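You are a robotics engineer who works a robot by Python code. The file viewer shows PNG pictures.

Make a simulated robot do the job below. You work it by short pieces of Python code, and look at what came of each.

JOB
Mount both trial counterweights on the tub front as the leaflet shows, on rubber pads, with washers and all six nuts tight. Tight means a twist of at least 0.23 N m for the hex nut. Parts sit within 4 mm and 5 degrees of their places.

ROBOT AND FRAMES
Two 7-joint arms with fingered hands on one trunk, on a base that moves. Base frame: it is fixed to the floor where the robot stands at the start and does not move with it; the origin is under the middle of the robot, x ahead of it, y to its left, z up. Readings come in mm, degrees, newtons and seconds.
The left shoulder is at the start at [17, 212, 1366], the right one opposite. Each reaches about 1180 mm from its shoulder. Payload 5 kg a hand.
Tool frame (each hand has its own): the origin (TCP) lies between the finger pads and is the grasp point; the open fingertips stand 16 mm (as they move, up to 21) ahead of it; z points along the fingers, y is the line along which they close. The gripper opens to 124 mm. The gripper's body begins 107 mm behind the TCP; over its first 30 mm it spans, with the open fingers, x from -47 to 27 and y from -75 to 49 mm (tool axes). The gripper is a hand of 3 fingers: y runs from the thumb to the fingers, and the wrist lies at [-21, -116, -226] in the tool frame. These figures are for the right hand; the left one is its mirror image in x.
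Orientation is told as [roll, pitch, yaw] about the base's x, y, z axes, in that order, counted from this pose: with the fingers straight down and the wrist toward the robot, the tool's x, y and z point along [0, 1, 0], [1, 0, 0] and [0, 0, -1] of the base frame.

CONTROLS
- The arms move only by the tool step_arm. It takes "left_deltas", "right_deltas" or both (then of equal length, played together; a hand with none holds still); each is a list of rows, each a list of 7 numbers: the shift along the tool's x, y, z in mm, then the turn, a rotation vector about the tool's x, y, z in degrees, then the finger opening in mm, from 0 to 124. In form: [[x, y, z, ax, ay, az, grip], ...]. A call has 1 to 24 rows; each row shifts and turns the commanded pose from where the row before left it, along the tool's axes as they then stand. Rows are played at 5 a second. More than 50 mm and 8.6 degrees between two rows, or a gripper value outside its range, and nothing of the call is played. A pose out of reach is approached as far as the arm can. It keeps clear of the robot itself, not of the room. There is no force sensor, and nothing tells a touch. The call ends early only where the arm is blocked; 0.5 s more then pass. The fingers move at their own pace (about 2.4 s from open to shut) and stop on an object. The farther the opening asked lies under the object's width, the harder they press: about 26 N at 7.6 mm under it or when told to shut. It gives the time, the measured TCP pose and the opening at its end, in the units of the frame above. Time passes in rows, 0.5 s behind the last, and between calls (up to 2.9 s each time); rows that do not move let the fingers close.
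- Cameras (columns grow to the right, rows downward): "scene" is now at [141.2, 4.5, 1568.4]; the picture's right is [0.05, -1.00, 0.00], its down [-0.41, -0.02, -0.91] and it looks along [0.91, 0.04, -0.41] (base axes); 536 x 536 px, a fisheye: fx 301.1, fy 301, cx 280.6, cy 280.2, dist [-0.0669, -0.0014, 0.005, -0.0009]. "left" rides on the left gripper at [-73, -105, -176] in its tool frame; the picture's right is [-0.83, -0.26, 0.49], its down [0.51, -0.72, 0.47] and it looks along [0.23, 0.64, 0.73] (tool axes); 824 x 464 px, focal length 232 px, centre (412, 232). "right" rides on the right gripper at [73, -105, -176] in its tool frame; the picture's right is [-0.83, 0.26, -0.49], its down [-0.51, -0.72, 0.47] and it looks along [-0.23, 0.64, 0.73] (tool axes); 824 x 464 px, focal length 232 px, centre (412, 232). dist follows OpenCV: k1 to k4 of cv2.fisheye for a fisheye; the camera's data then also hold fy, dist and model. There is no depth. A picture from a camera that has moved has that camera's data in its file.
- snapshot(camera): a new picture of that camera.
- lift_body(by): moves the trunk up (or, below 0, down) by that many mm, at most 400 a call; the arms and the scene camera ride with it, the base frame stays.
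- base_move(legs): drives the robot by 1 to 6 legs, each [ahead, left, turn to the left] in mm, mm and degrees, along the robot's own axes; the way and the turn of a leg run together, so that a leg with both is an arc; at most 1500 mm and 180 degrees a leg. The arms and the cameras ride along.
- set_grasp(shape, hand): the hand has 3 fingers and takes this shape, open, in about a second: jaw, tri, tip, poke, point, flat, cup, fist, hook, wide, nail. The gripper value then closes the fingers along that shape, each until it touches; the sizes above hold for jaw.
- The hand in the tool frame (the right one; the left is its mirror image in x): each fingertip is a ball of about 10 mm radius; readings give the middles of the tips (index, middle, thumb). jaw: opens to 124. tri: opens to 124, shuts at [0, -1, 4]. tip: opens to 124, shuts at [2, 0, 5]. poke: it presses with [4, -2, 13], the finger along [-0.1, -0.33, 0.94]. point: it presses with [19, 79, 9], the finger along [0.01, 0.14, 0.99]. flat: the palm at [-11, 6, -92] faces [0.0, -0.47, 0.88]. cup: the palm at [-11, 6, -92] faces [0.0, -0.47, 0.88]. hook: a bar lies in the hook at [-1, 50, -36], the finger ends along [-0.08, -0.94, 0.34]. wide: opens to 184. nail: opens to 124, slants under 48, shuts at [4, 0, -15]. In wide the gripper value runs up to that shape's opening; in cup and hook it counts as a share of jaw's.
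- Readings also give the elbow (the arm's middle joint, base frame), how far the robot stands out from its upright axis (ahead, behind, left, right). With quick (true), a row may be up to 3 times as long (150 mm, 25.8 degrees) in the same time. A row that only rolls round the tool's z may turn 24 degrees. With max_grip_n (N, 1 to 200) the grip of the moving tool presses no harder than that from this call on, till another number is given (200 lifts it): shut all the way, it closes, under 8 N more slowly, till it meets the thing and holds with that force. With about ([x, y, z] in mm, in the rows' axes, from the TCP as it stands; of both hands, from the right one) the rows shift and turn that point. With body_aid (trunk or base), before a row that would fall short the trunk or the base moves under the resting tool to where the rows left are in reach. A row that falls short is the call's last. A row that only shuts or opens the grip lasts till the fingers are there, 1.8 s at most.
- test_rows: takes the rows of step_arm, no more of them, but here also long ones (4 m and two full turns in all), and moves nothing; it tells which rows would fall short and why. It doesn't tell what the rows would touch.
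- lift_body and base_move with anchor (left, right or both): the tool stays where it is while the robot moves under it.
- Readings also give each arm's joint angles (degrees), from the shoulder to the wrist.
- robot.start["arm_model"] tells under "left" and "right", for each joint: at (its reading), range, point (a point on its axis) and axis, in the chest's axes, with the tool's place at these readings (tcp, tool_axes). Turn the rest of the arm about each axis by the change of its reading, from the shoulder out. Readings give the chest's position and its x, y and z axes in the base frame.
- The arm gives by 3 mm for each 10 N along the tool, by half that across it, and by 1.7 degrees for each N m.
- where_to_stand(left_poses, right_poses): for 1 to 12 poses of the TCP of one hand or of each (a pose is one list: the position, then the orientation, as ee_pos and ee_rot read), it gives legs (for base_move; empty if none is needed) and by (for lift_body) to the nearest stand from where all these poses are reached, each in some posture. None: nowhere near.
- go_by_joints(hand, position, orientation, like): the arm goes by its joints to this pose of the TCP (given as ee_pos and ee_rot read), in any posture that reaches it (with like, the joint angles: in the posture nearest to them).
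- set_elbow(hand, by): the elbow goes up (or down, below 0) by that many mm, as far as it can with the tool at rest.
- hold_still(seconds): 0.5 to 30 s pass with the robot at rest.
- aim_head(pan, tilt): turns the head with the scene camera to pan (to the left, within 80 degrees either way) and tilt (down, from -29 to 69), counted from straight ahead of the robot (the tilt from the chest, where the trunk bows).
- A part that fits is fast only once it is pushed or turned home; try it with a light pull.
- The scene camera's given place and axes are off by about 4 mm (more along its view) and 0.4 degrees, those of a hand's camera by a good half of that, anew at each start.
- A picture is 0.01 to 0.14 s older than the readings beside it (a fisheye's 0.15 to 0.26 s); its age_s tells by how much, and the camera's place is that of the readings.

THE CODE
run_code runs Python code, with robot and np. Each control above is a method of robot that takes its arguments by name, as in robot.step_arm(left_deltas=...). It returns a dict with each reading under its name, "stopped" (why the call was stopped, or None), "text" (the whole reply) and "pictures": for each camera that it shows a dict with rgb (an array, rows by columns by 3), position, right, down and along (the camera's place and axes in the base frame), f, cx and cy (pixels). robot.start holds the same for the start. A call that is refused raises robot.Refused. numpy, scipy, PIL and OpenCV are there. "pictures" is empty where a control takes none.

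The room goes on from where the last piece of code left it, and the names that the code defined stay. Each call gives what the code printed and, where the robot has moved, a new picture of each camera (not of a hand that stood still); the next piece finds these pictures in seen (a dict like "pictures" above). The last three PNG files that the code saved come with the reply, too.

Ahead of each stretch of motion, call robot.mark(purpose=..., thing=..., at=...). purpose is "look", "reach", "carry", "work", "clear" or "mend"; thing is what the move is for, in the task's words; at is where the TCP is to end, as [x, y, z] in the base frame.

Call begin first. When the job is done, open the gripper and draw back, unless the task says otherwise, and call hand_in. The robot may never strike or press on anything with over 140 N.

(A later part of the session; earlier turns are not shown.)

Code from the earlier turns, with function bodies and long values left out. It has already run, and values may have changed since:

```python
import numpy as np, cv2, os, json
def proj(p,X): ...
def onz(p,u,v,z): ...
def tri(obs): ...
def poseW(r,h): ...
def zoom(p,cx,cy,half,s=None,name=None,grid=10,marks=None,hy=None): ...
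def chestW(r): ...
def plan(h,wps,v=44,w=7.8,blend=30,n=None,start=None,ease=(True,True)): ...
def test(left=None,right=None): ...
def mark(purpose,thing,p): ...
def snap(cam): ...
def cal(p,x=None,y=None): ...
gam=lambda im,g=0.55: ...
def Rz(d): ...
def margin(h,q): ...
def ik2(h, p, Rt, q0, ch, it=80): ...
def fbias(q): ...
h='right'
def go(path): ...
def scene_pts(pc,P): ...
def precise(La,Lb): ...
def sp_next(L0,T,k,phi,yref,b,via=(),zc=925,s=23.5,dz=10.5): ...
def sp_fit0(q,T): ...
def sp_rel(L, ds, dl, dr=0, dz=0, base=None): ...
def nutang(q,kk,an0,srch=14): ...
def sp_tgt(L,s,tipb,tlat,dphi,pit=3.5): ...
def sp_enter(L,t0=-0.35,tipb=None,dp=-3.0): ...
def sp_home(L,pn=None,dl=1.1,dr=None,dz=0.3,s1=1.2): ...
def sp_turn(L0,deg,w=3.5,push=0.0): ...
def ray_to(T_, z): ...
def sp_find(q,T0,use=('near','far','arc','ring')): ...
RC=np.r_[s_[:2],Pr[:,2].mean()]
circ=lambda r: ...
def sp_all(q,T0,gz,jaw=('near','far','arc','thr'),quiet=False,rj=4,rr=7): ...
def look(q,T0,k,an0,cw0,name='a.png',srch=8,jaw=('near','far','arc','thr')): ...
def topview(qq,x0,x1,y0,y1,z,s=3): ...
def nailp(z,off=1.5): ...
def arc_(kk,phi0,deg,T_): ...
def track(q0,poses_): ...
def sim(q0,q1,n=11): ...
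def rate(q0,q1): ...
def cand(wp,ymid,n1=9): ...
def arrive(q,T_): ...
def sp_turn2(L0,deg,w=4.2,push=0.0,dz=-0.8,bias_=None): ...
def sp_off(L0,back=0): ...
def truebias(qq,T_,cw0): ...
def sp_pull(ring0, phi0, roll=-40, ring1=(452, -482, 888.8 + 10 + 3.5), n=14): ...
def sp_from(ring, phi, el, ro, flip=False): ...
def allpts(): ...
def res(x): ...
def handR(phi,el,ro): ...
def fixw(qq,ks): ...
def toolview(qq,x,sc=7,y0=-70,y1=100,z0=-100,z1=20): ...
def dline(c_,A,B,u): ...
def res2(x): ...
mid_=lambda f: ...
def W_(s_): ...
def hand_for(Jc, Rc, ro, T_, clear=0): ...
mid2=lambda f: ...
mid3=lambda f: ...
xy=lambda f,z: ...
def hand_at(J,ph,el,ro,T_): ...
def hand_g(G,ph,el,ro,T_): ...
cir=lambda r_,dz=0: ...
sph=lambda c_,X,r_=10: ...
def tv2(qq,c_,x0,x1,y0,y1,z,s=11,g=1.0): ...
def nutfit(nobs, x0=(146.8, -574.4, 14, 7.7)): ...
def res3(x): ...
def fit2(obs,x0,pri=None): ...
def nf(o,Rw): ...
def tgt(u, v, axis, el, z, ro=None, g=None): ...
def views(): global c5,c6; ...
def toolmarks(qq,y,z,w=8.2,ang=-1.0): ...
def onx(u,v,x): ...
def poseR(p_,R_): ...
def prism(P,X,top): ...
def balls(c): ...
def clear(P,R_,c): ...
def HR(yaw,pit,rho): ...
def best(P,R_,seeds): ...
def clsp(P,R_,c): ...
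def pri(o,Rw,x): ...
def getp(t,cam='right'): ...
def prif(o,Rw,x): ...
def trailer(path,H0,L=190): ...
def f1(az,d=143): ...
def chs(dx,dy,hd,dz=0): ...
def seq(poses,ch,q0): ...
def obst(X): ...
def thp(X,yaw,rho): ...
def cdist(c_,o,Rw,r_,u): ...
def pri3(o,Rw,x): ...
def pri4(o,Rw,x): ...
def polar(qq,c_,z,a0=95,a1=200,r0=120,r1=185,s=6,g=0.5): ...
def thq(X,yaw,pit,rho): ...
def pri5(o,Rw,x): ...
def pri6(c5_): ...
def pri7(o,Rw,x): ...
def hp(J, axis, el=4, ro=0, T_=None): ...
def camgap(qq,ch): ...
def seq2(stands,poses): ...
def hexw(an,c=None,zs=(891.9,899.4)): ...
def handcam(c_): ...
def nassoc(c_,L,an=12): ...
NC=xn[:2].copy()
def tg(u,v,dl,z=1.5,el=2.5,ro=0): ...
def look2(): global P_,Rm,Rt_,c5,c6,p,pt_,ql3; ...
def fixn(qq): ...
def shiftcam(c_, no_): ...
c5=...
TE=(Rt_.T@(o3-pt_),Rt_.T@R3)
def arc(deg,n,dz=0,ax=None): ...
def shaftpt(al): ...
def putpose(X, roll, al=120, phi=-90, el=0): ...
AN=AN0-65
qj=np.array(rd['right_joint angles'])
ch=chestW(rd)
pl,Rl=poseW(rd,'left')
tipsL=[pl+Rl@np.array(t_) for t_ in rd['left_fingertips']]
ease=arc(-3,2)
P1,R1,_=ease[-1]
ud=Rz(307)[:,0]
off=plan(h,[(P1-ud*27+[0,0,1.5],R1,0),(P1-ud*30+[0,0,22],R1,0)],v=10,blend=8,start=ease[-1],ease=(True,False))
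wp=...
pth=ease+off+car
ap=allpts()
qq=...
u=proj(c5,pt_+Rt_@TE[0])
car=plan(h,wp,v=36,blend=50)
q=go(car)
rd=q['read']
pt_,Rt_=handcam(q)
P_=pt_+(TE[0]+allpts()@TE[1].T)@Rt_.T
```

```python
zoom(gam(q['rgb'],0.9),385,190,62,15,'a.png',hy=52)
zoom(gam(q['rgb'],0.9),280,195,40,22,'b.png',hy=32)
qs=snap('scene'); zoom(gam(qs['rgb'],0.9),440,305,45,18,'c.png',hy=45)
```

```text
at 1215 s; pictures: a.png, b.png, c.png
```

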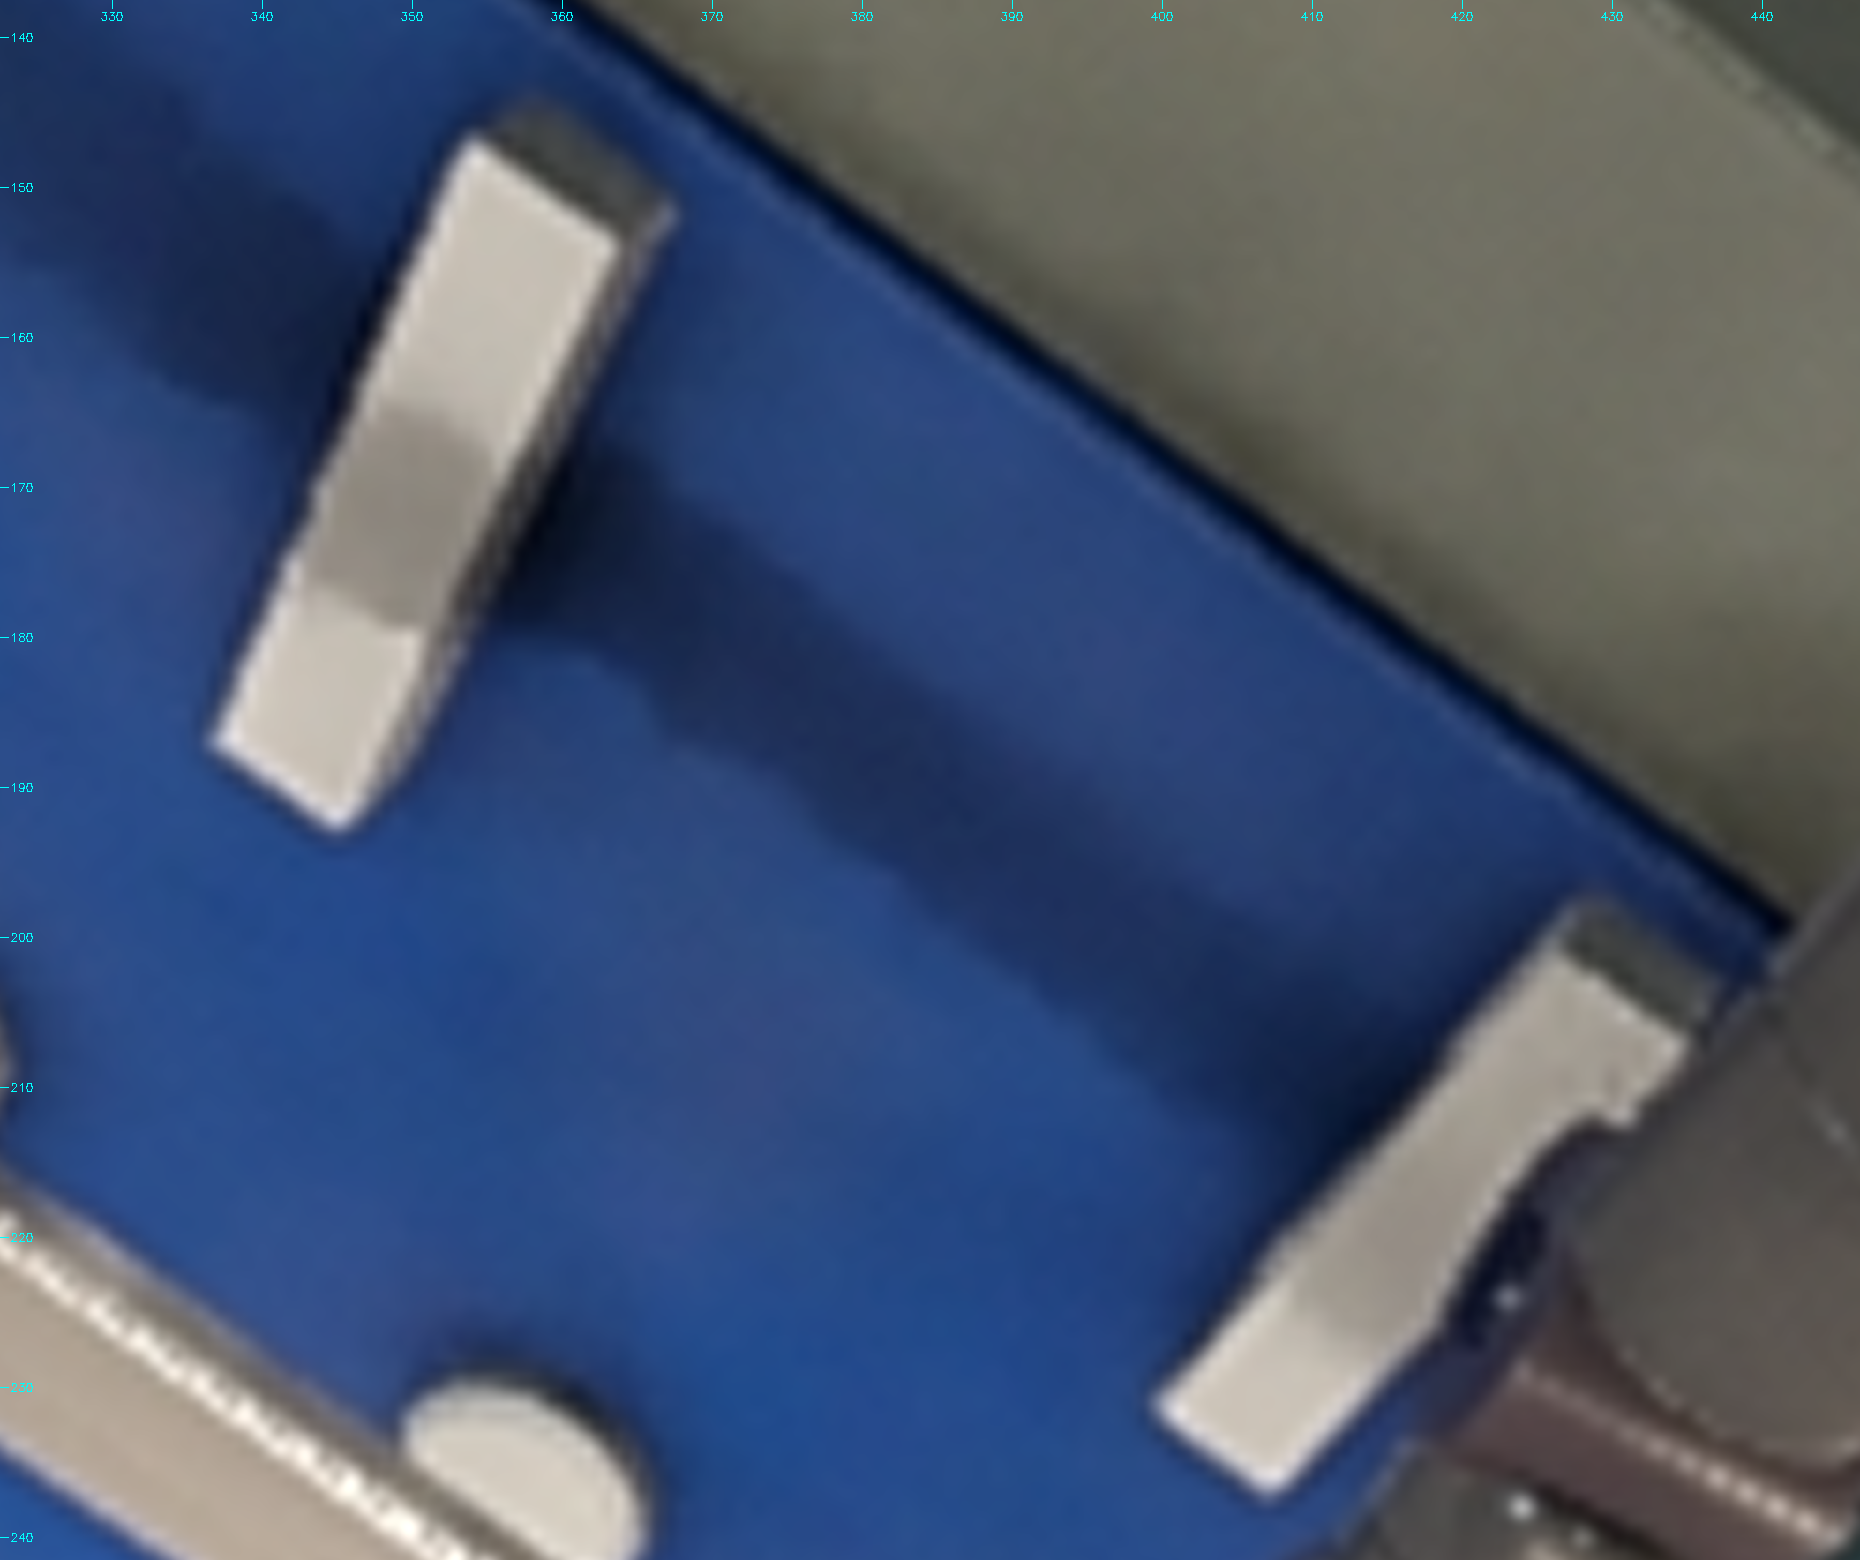

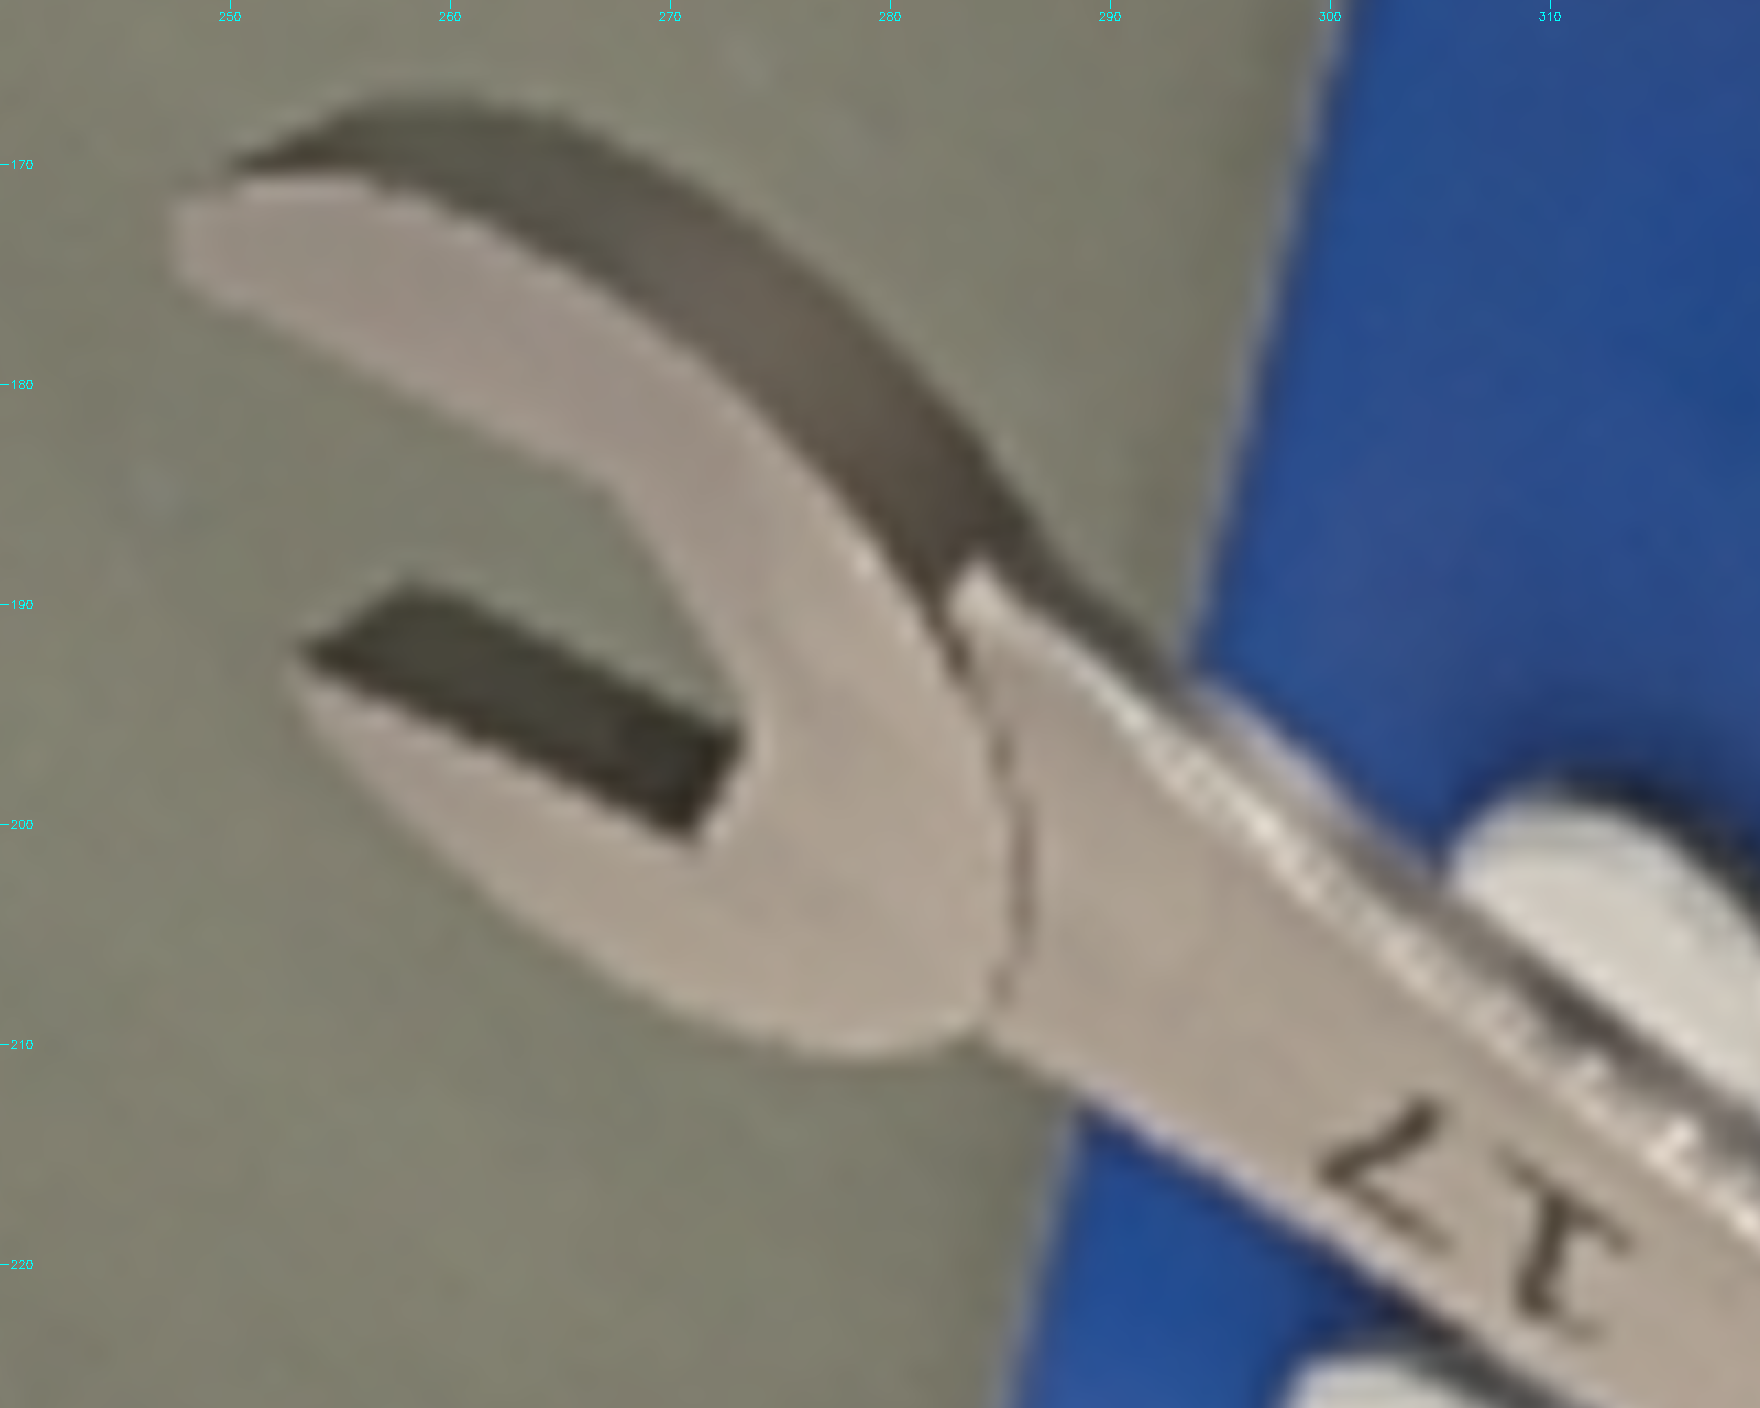

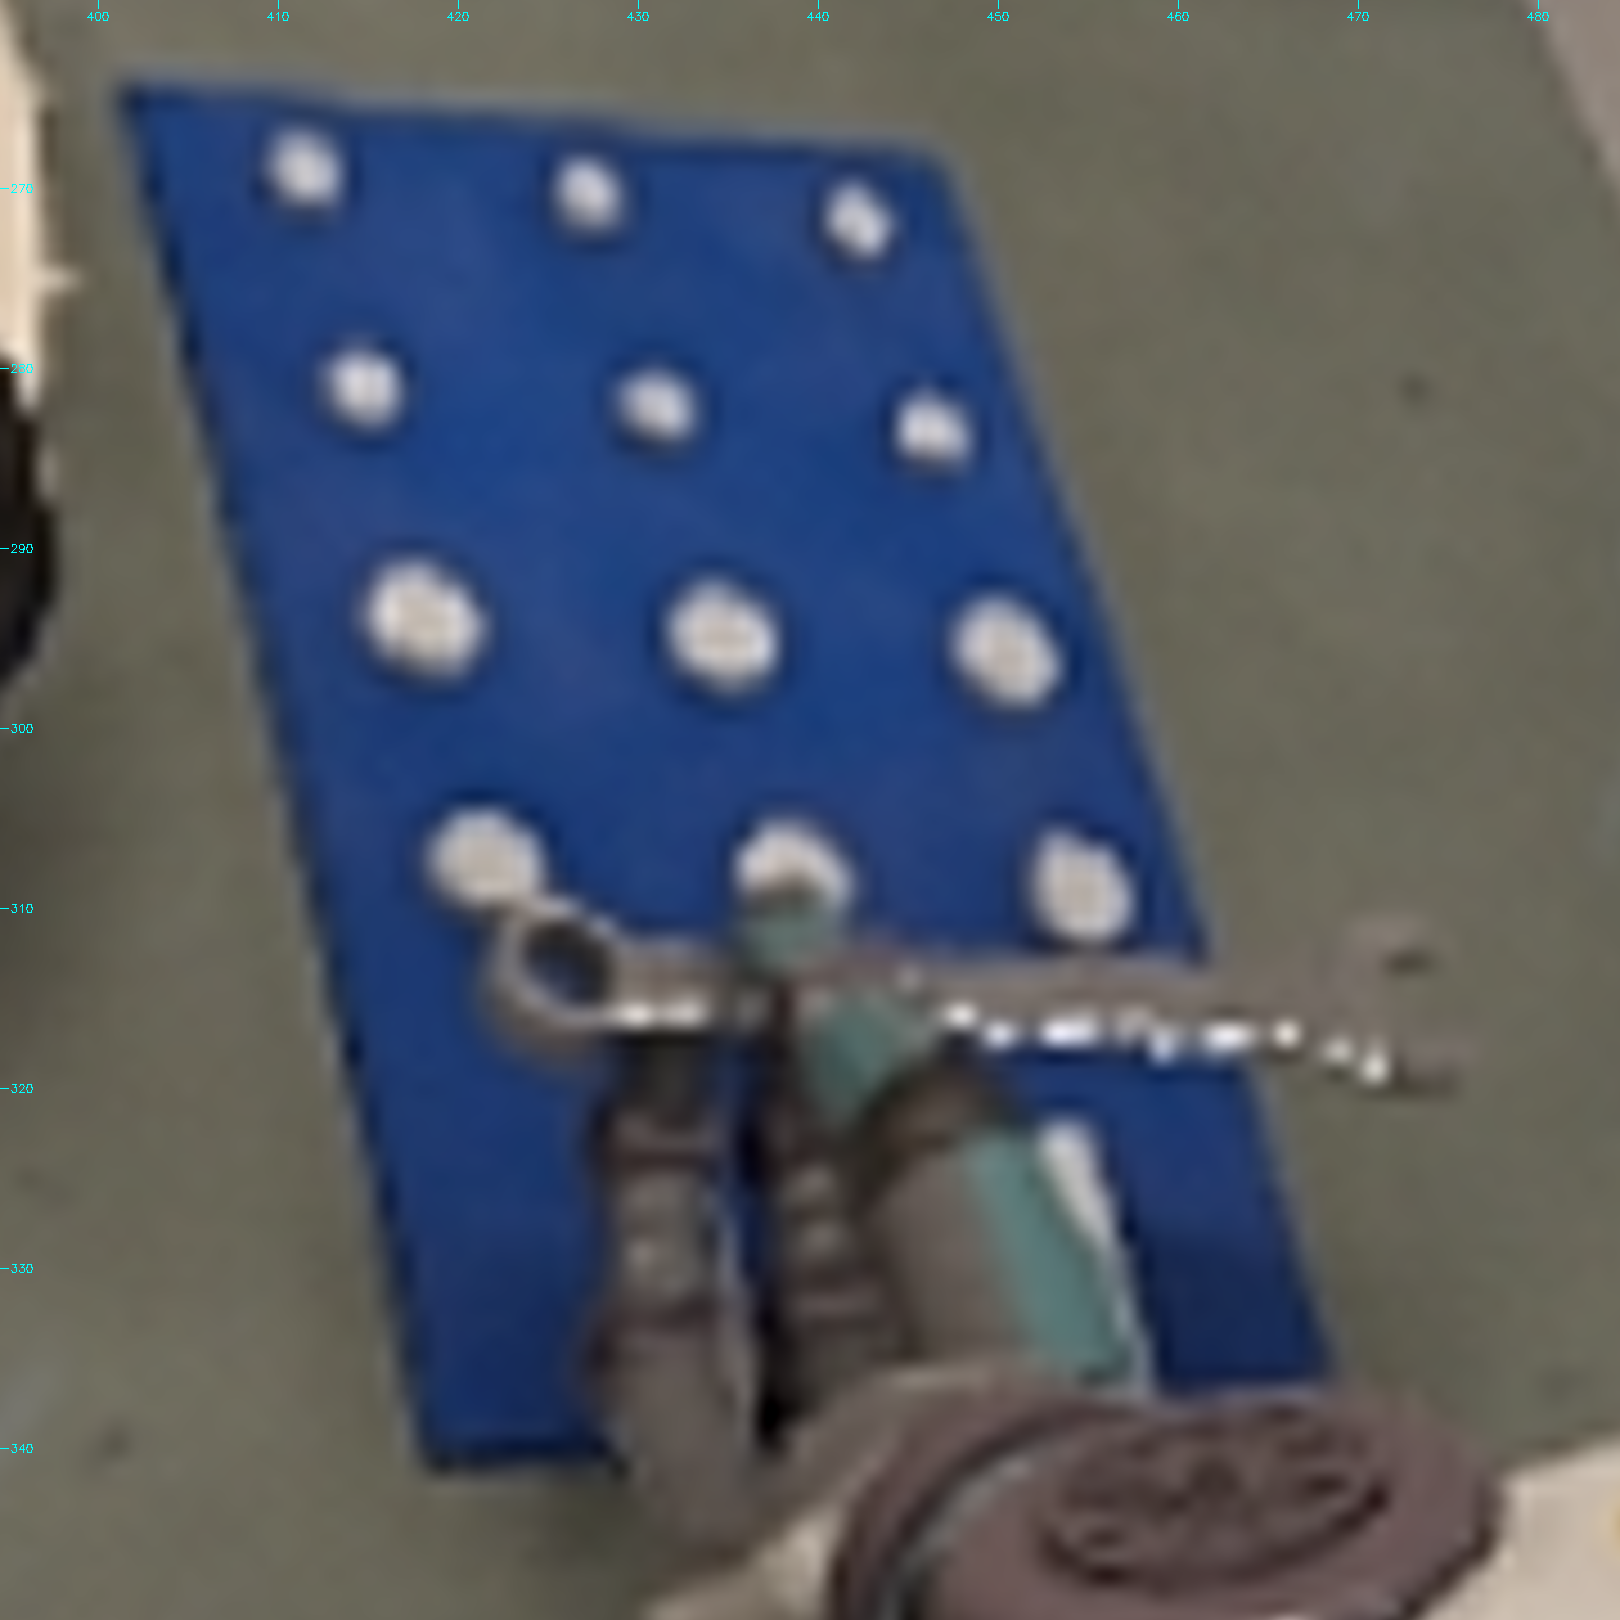

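```python
cq=cal(q); p,Rm=poseW(q['read'],h)
A_=[(353.8,146.3),(364,153.5),(345.2,193.2),(336.5,187)]; B_=[(426.3,200.8),(435.3,207),(407.2,237.4),(399.2,231.3)]
for z_ in (797,802):
    print(z_,[onz(cq,*u,z_)[:2].round(1).tolist() for u in A_],[onz(cq,*u,z_)[:2].round(1).tolist() for u in B_])
# rest height from its front face
top=onz(cq,364,153.5,797)
for dz in (8,10,12,14): print(dz,proj(cq,top-[0,0,dz]),proj(cq,onz(cq,426.3,200.8,797)-[0,0,dz]))
print('board corners',[onz(cq,*u,785)[:2].round(1).tolist() for u in ((316,106),(278,259))])
pegs_r=[(299,249.5),(293.3,264.7),(333.7,272.3),(325.5,285.5),(367.7,294.3),(356,305),(305.8,230.5),(344.5,256.5),(381.5,281.3)]
pegs_s=[(446.4,283.3),(442.2,271.8),(431,282),(427.2,270.2),(414.8,281),(411.4,268.8),(450.4,295.6),(434.7,294.8),(418,293.9)]
for a_,b2 in zip(pegs_r,pegs_s): print(tri([(cq,*a_),(qs,*b2)])[0], onz(cq,*a_,789))
print(cq['position'],p)
# spanner in the tool: jaw features
obsJ=[([12.9,8.8,0],(253,192.7)),([-4.9,8.8,0],(271.2,201.2)),([12.9,-8.8,0],(248,175.3)),([-4.9,-8.8,0],(267.3,185))]
for X,u in obsJ: print(proj(cq,p+Rm@(TE[0]+TE[1]@np.array(X))),u)
print(proj(qs,p+Rm@(TE[0]+TE[1]@RC)),proj(qs,p+Rm@(TE[0])))
```

```text
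797 [[43.5, -1221.2], [43.0, -1209.5], [103.4, -1209.4], [103.4, -1221.3]] [[43.5, -1132.0], [42.9, -1120.6], [103.5, -1120.1], [102.9, -1132.4]]
802 [[40.0, -1219.7], [39.5, -1208.2], [98.4, -1208.1], [98.4, -1219.7]] [[40.0, -1132.7], [39.4, -1121.6], [98.4, -1121.1], [97.9, -1133.1]]
8 [367.7 150.5] [428.4 196.9]
10 [368.6 149.8] [428.9 195.9]
12 [369.5 149.1] [429.4 194.9]
14 [370.4 148.4] [429.9 194. ]
board corners [[40.7, -1273.4], [370.9, -1274.1]]
[  286.3 -1240.5   789.7] [  287.6 -1240.7   789. ]
[  347.6 -1241.    788.8] [  347.6 -1241.2   789. ]
[  289.  -1170.8   788.5] [  288.3 -1170.9   789. ]
[  348.8 -1170.2   789.1] [  348.7 -1170.1   789. ]
[  287.1 -1099.5   789.6] [  288.  -1099.3   789. ]
[  348.9 -1099.9   789.4] [  349.  -1099.7   789. ]
[  226.8 -1240.6   789.1] [  227.1 -1240.7   789. ]
[  227.8 -1170.2   788.4] [  227.6 -1170.5   789. ]
[  227.6 -1099.3   788.9] [  228.  -1099.4   789. ]
[  -95.  -1159.3   993.9] [   73.2 -1103.5   869.3]
[251.2 195.4] (253, 192.7)
[269.8 204. ] (271.2, 201.2)
[246.7 178.3] (248, 175.3)
[266.5 187.5] (267.3, 185)
[425.9 312.9] [473.6 313.7]
at 1215 s; pictures: none, as the robot has not moved
```

```python
print('rest far end',tri([(cq,340.85,190.1),(qs,453.7,322.2)]))
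print('board far corner',tri([(cq,278,259),(qs,446.9,268.0)]))
print('scene at 785/789',[onz(qs,418.2,340.2,z_) for z_ in (785,789)],[onz(qs,401.2,264.4,z_) for z_ in (785,789)])
zoom(gam(q['rgb'],0.7),318,110,22,40,'a.png',hy=16,marks=np.array([proj(cq,onz(cq,316,106,785)-[0,0,d_]) for d_ in (0,2,4,6,8)]))
zoom(gam(q['rgb'],0.7),360,152,22,40,'b.png',hy=16,marks=np.array([proj(cq,onz(cq,*u,797)-[0,0,d_]) for d_ in (0,4,8,12) for u in A_[:2]]))
zoom(gam(q['rgb'],0.7),310,222,30,30,'c.png',hy=26)
print('table edge',[onz(cq,*u,780).round(1) for u in ((360,76),(400,110),(440,144))])
```

```text
rest far end (array([  104.9, -1215.5,   794.4]), [array([ 0.7, -0.4]), array([ 0.1, -0.3])])
board far corner (array([  376.9, -1276.1,   782.9]), [array([-0.4,  0.1]), array([-0.2,  0.1])])
scene at 785/789 [array([   39.8, -1061.9,   785. ]), array([   37.4, -1059.8,   789. ])] [array([  373.3, -1063.5,   785. ]), array([  369.1, -1061.3,   789. ])]
table edge [array([   -7.4, -1245.1,   780. ]), array([   -6.2, -1201.6,   780. ]), array([   -4.9, -1155. ,   780. ])]
at 1215 s; pictures: a.png, b.png, c.png
```

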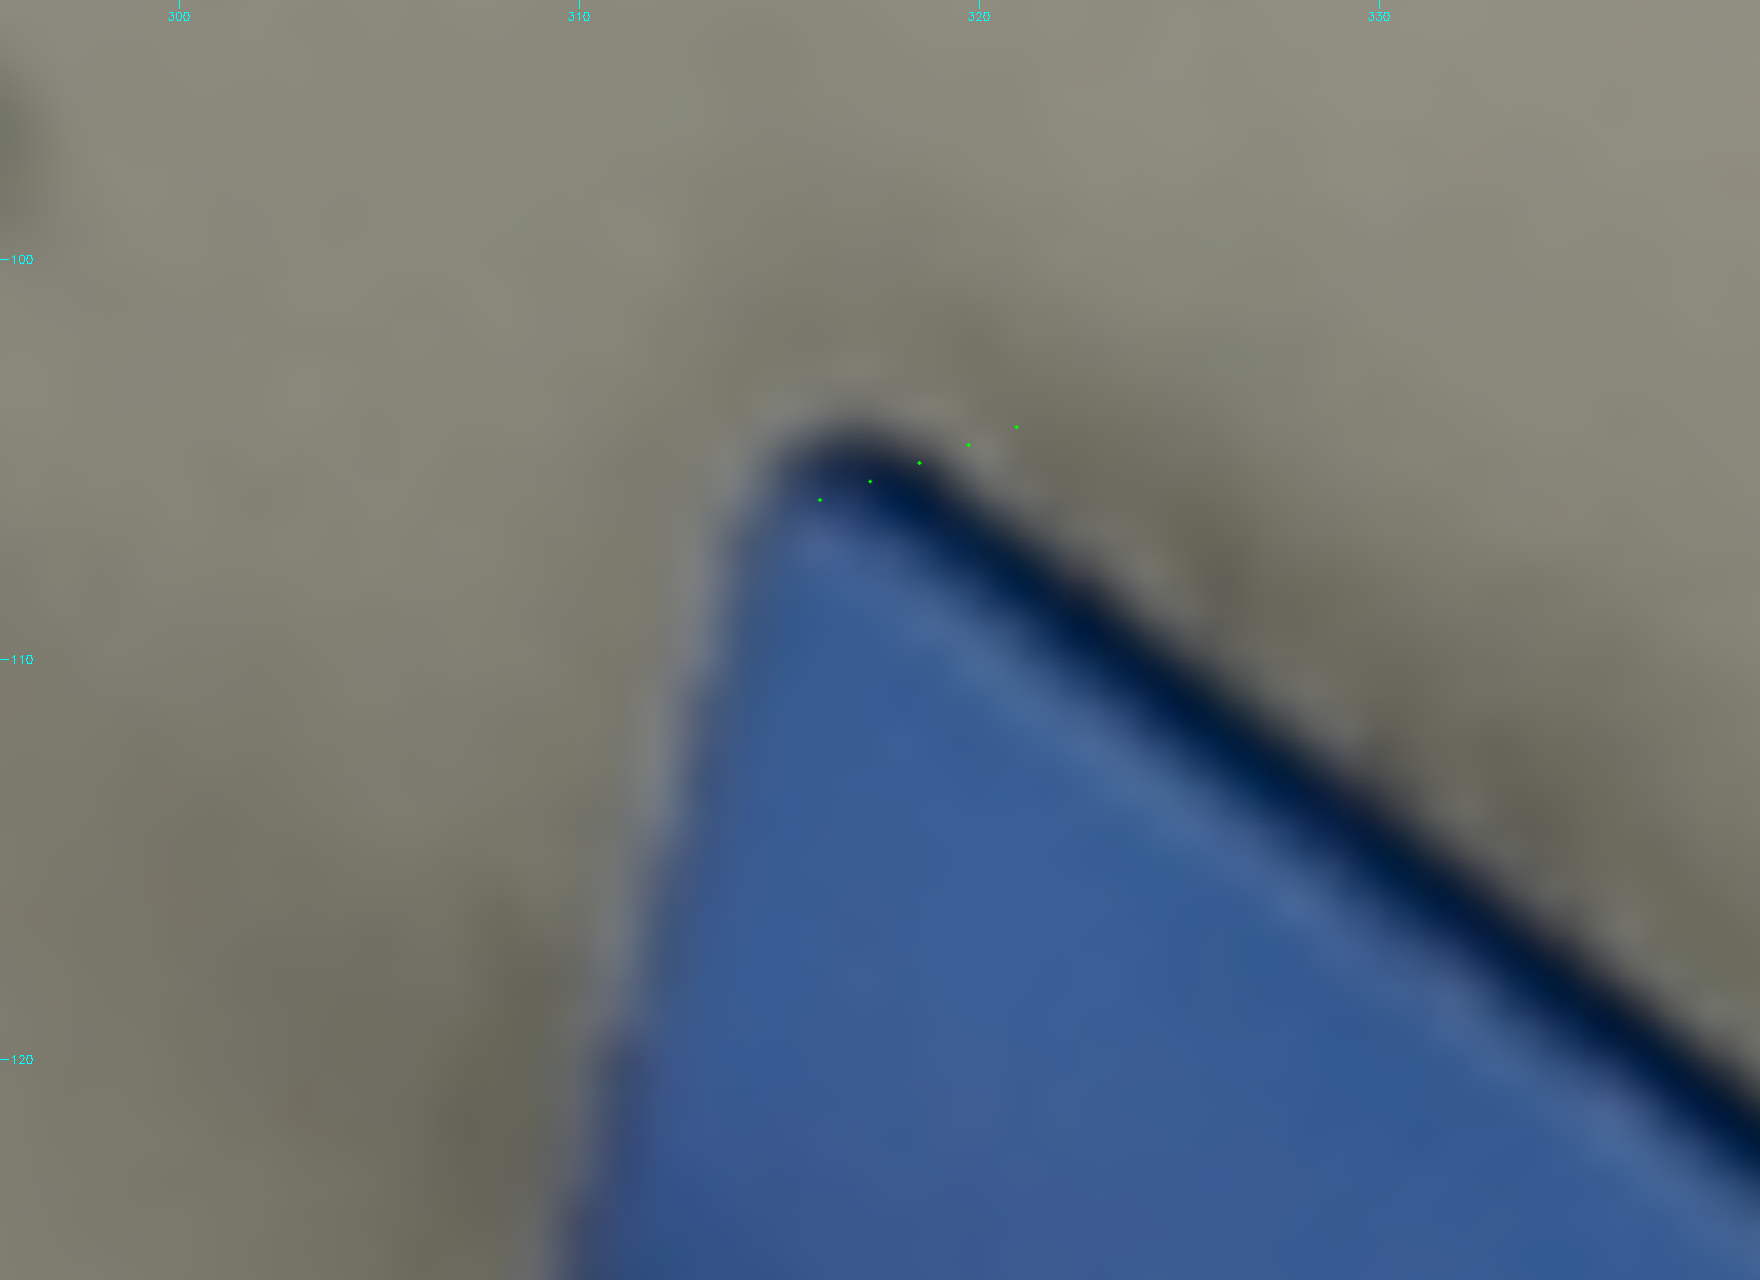

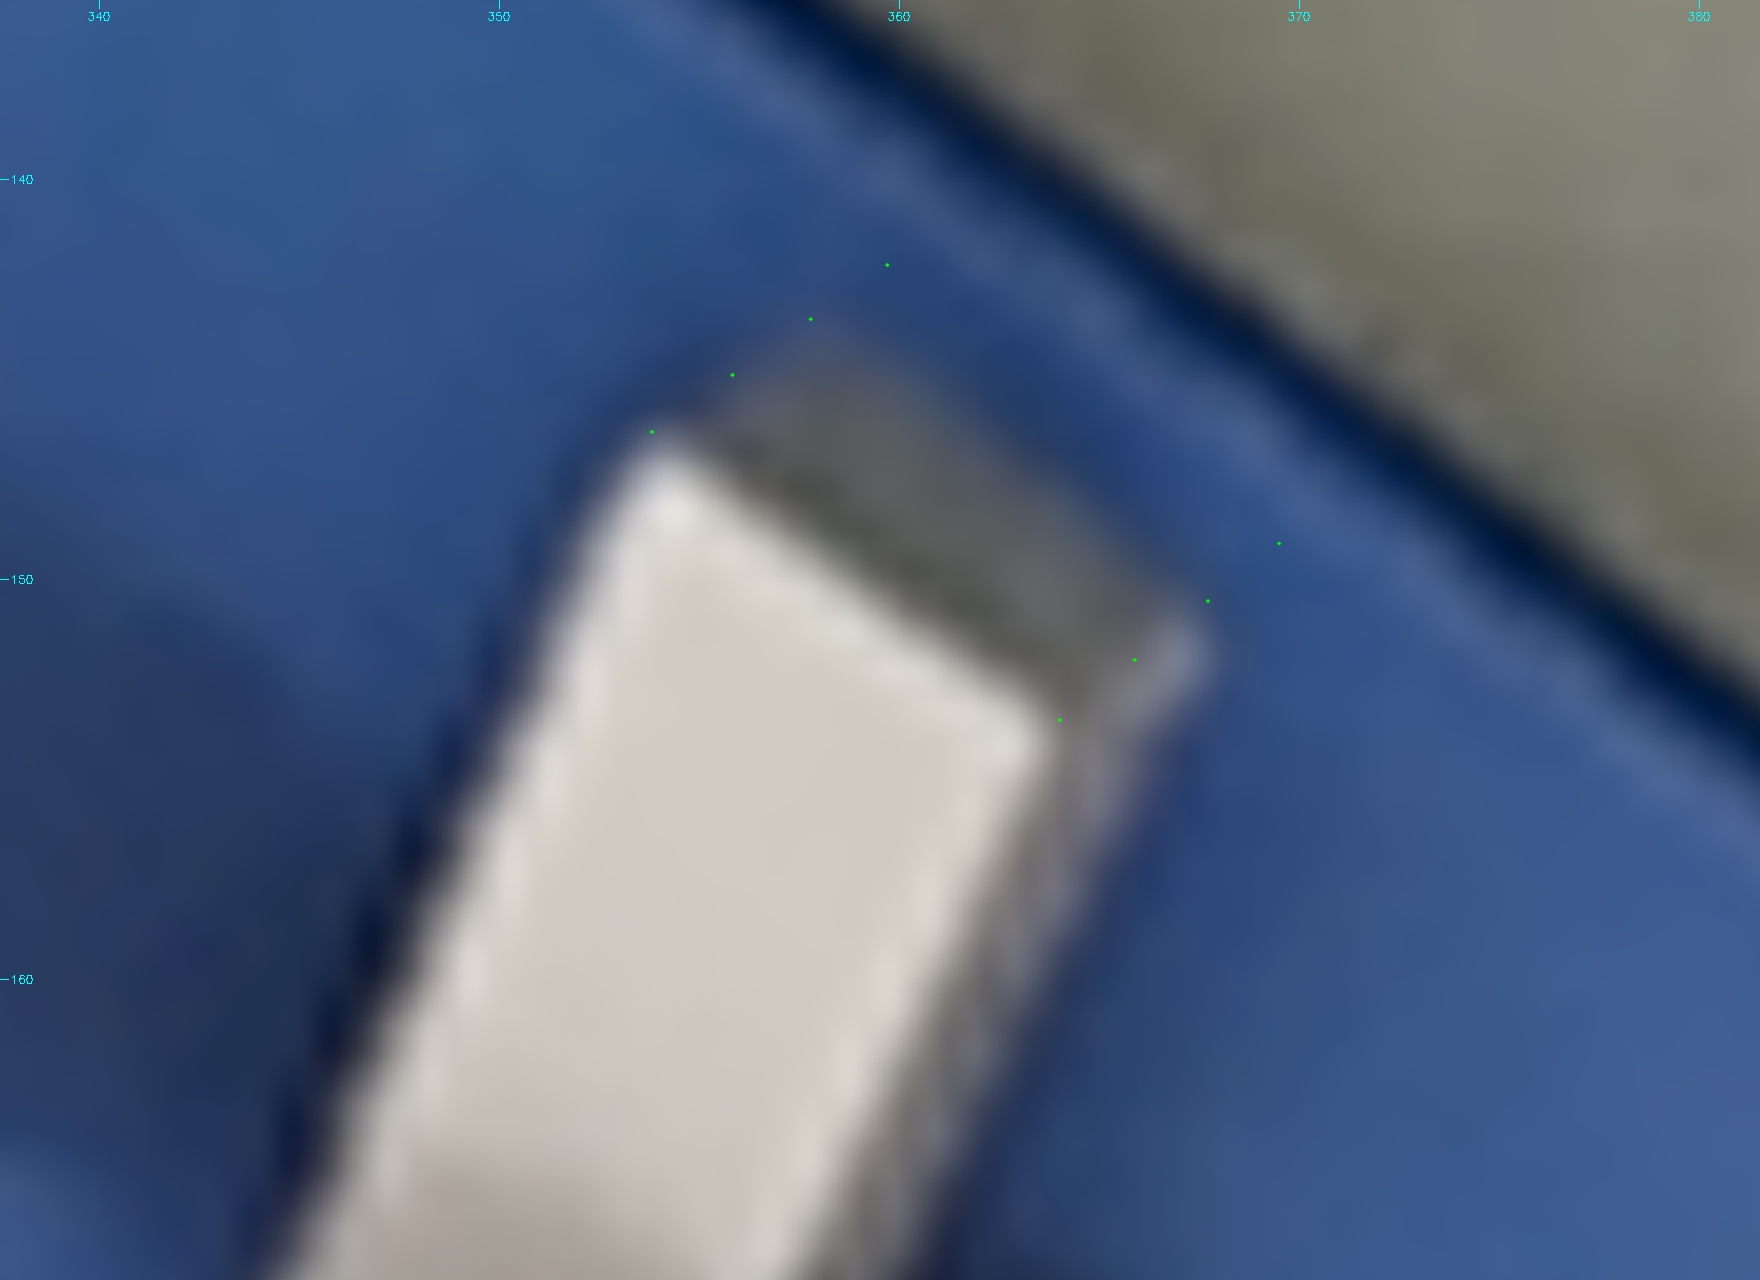

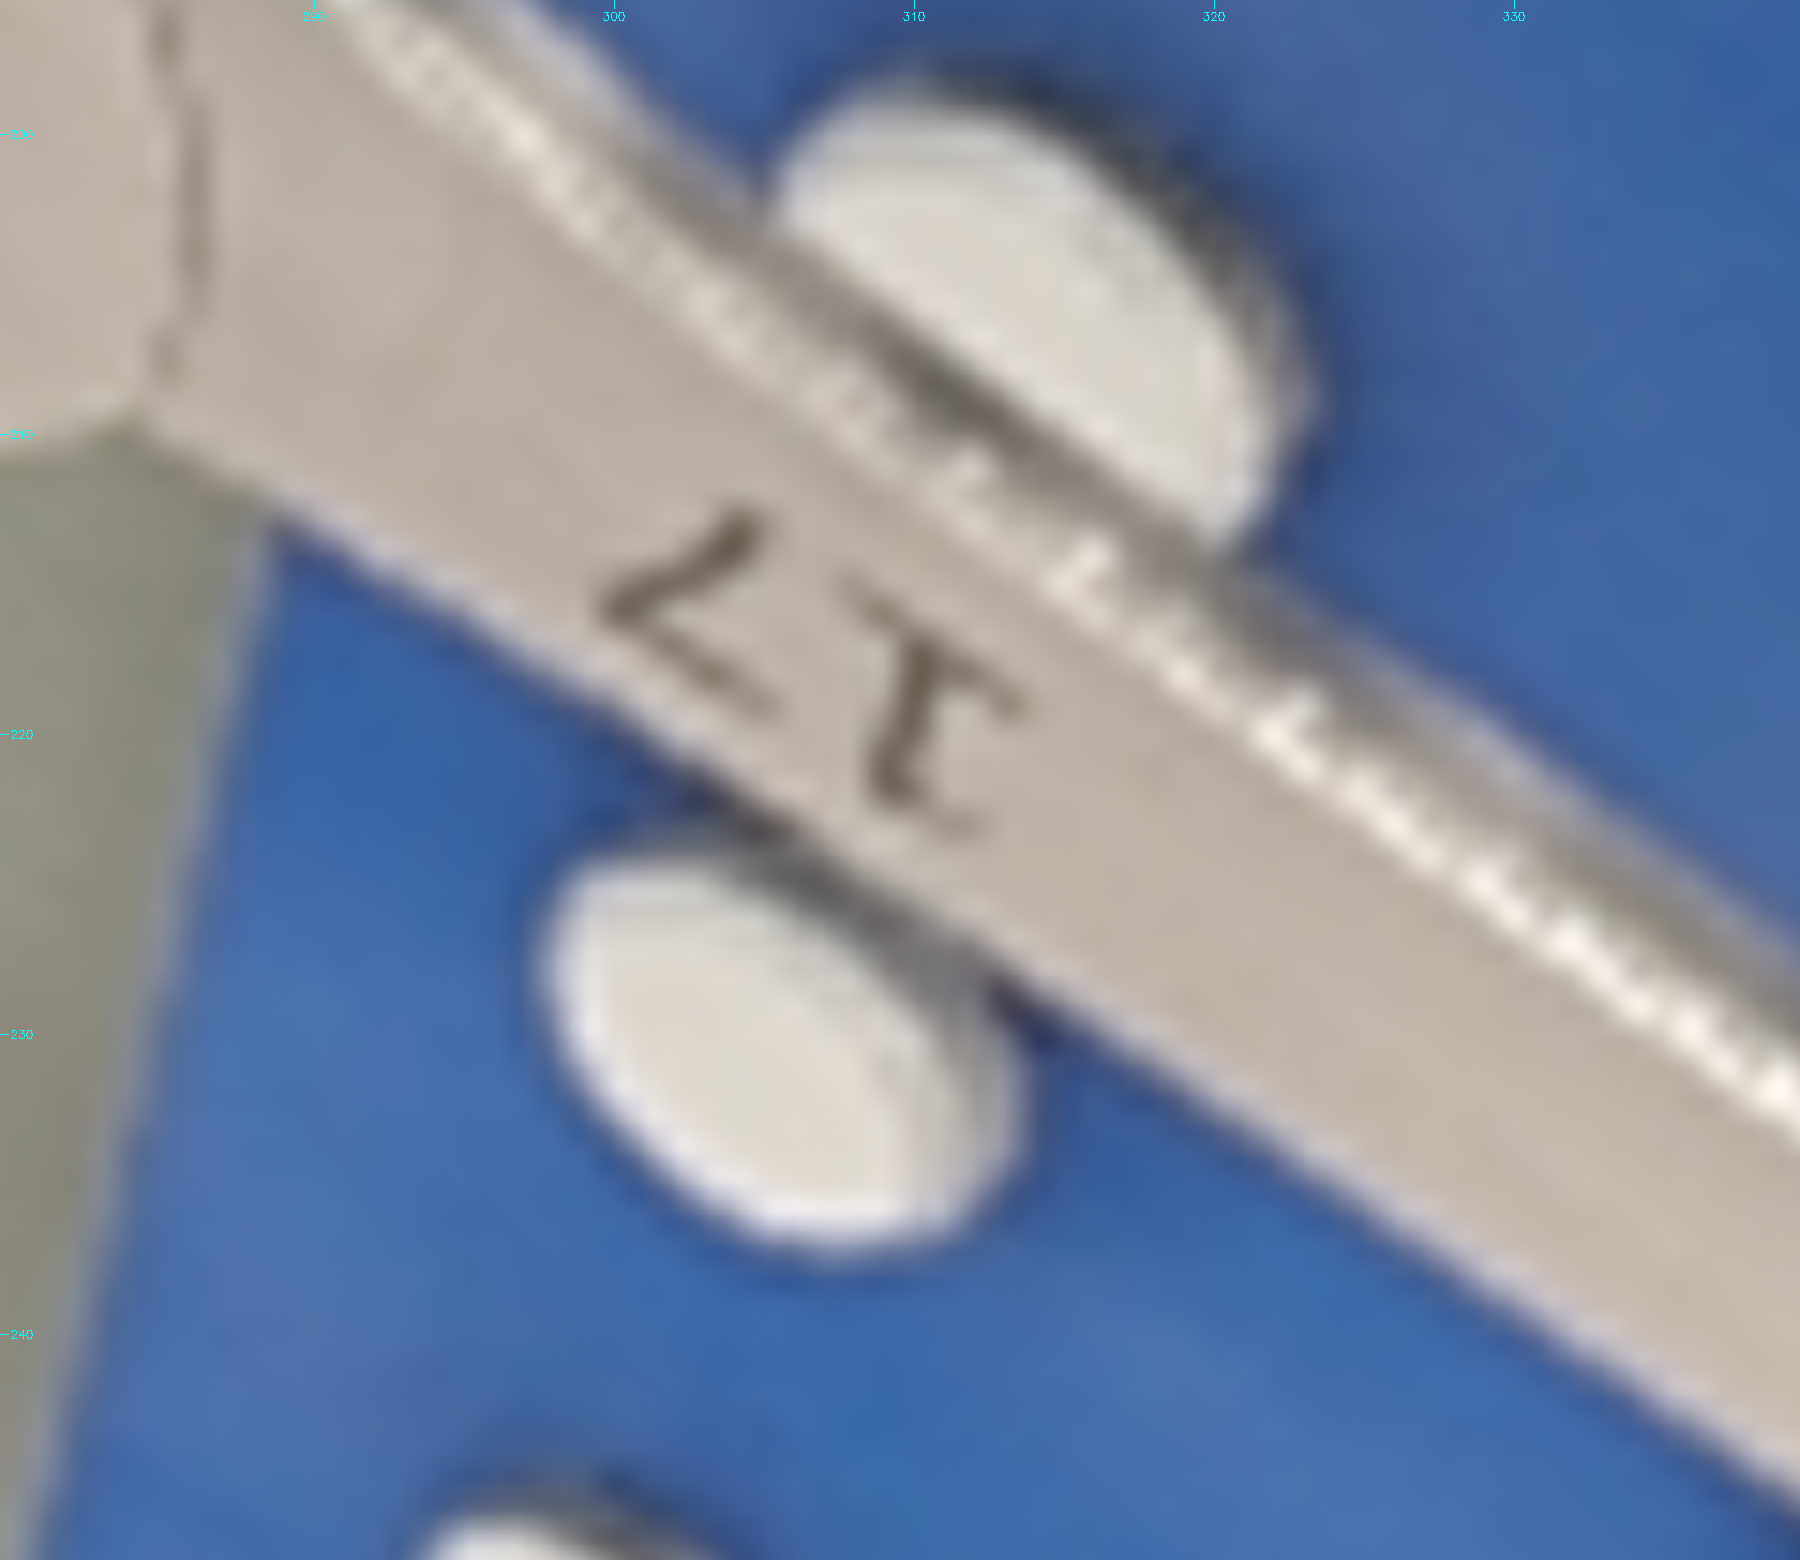

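```python
bb=fbias(q)
def pp_(X,ro_): P,R_=putpose(X,ro_); return (P-bb,R_,0)
dn=plan(h,[pp_([79,-1123,838],30),pp_([80,-1122,807.5],50)],v=12,w=7.5,blend=10)
for P,R_,g in dn: print(P,round(min((P+R_@np.array(X))[2]-r_ for X,r_ in balls(4)),1),round((P+(TE[0]+allpts()@TE[1].T)@R_.T)[:,2].min(),1))
t=test(right=dn)
assert 'every row' in t['text']
mark('carry','spanner (onto its rests)',dn[-1][0])
q=go(dn)
cq=cal(q); p,Rm=poseW(q['read'],h); print(p); P_=p+(TE[0]+allpts()@TE[1].T)@Rm.T
RS=np.array([[x_,y_,z_] for x_ in (45,105) for y_ in (-1221.5,-1209.5,-1131.6,-1119.6) for z_ in (794,786)])
zoom(gam(q['rgb'],0.9),345,230,115,8,'a.png',hy=85,marks=np.r_[proj(cq,P_),proj(cq,RS)])
qs=snap('scene'); zoom(gam(qs['rgb'],0.9),442,328,36,24,'c.png',hy=24,marks=proj(qs,RS))
```

```text
[   72.  -1101.8   865.7] 812.6 864.9
[   71.9 -1100.7   859.8] 811.2 858.9
[   71.7 -1099.3   852.8] 808.9 851.8
[   71.5 -1097.9   845.8] 807.1 844.7
[   71.5 -1096.8   838.2] 805.1 834.9
[   71.7 -1096.1   829.6] 802.3 824.2
[   72.2 -1095.8   820.1] 797.0 812.6
[   72.6 -1095.5   812.9] 791.0 804.0
[   72.8 -1095.4   809.6] 788.0 800.0
9 rows: every row is in reach
right fingertips at the last pose, as now bent (base frame): [[1328.0, -893.0, 803.0], [1312.0, -875.0, 802.0], [1333.0, -875.0, 816.0]]
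t 1217.5 yaw 187.7 g 4.5 [[7.5, 7.2, 3.6], [-16.1, 6.1, 4.0], [-0.2, -12.7, 1.4]] bias [1.4 0.3 0.7] dyaw 0.31
[   74.2 -1095.1   810.3]
at 1217 s; pictures: scene, right, a.png, c.png
```

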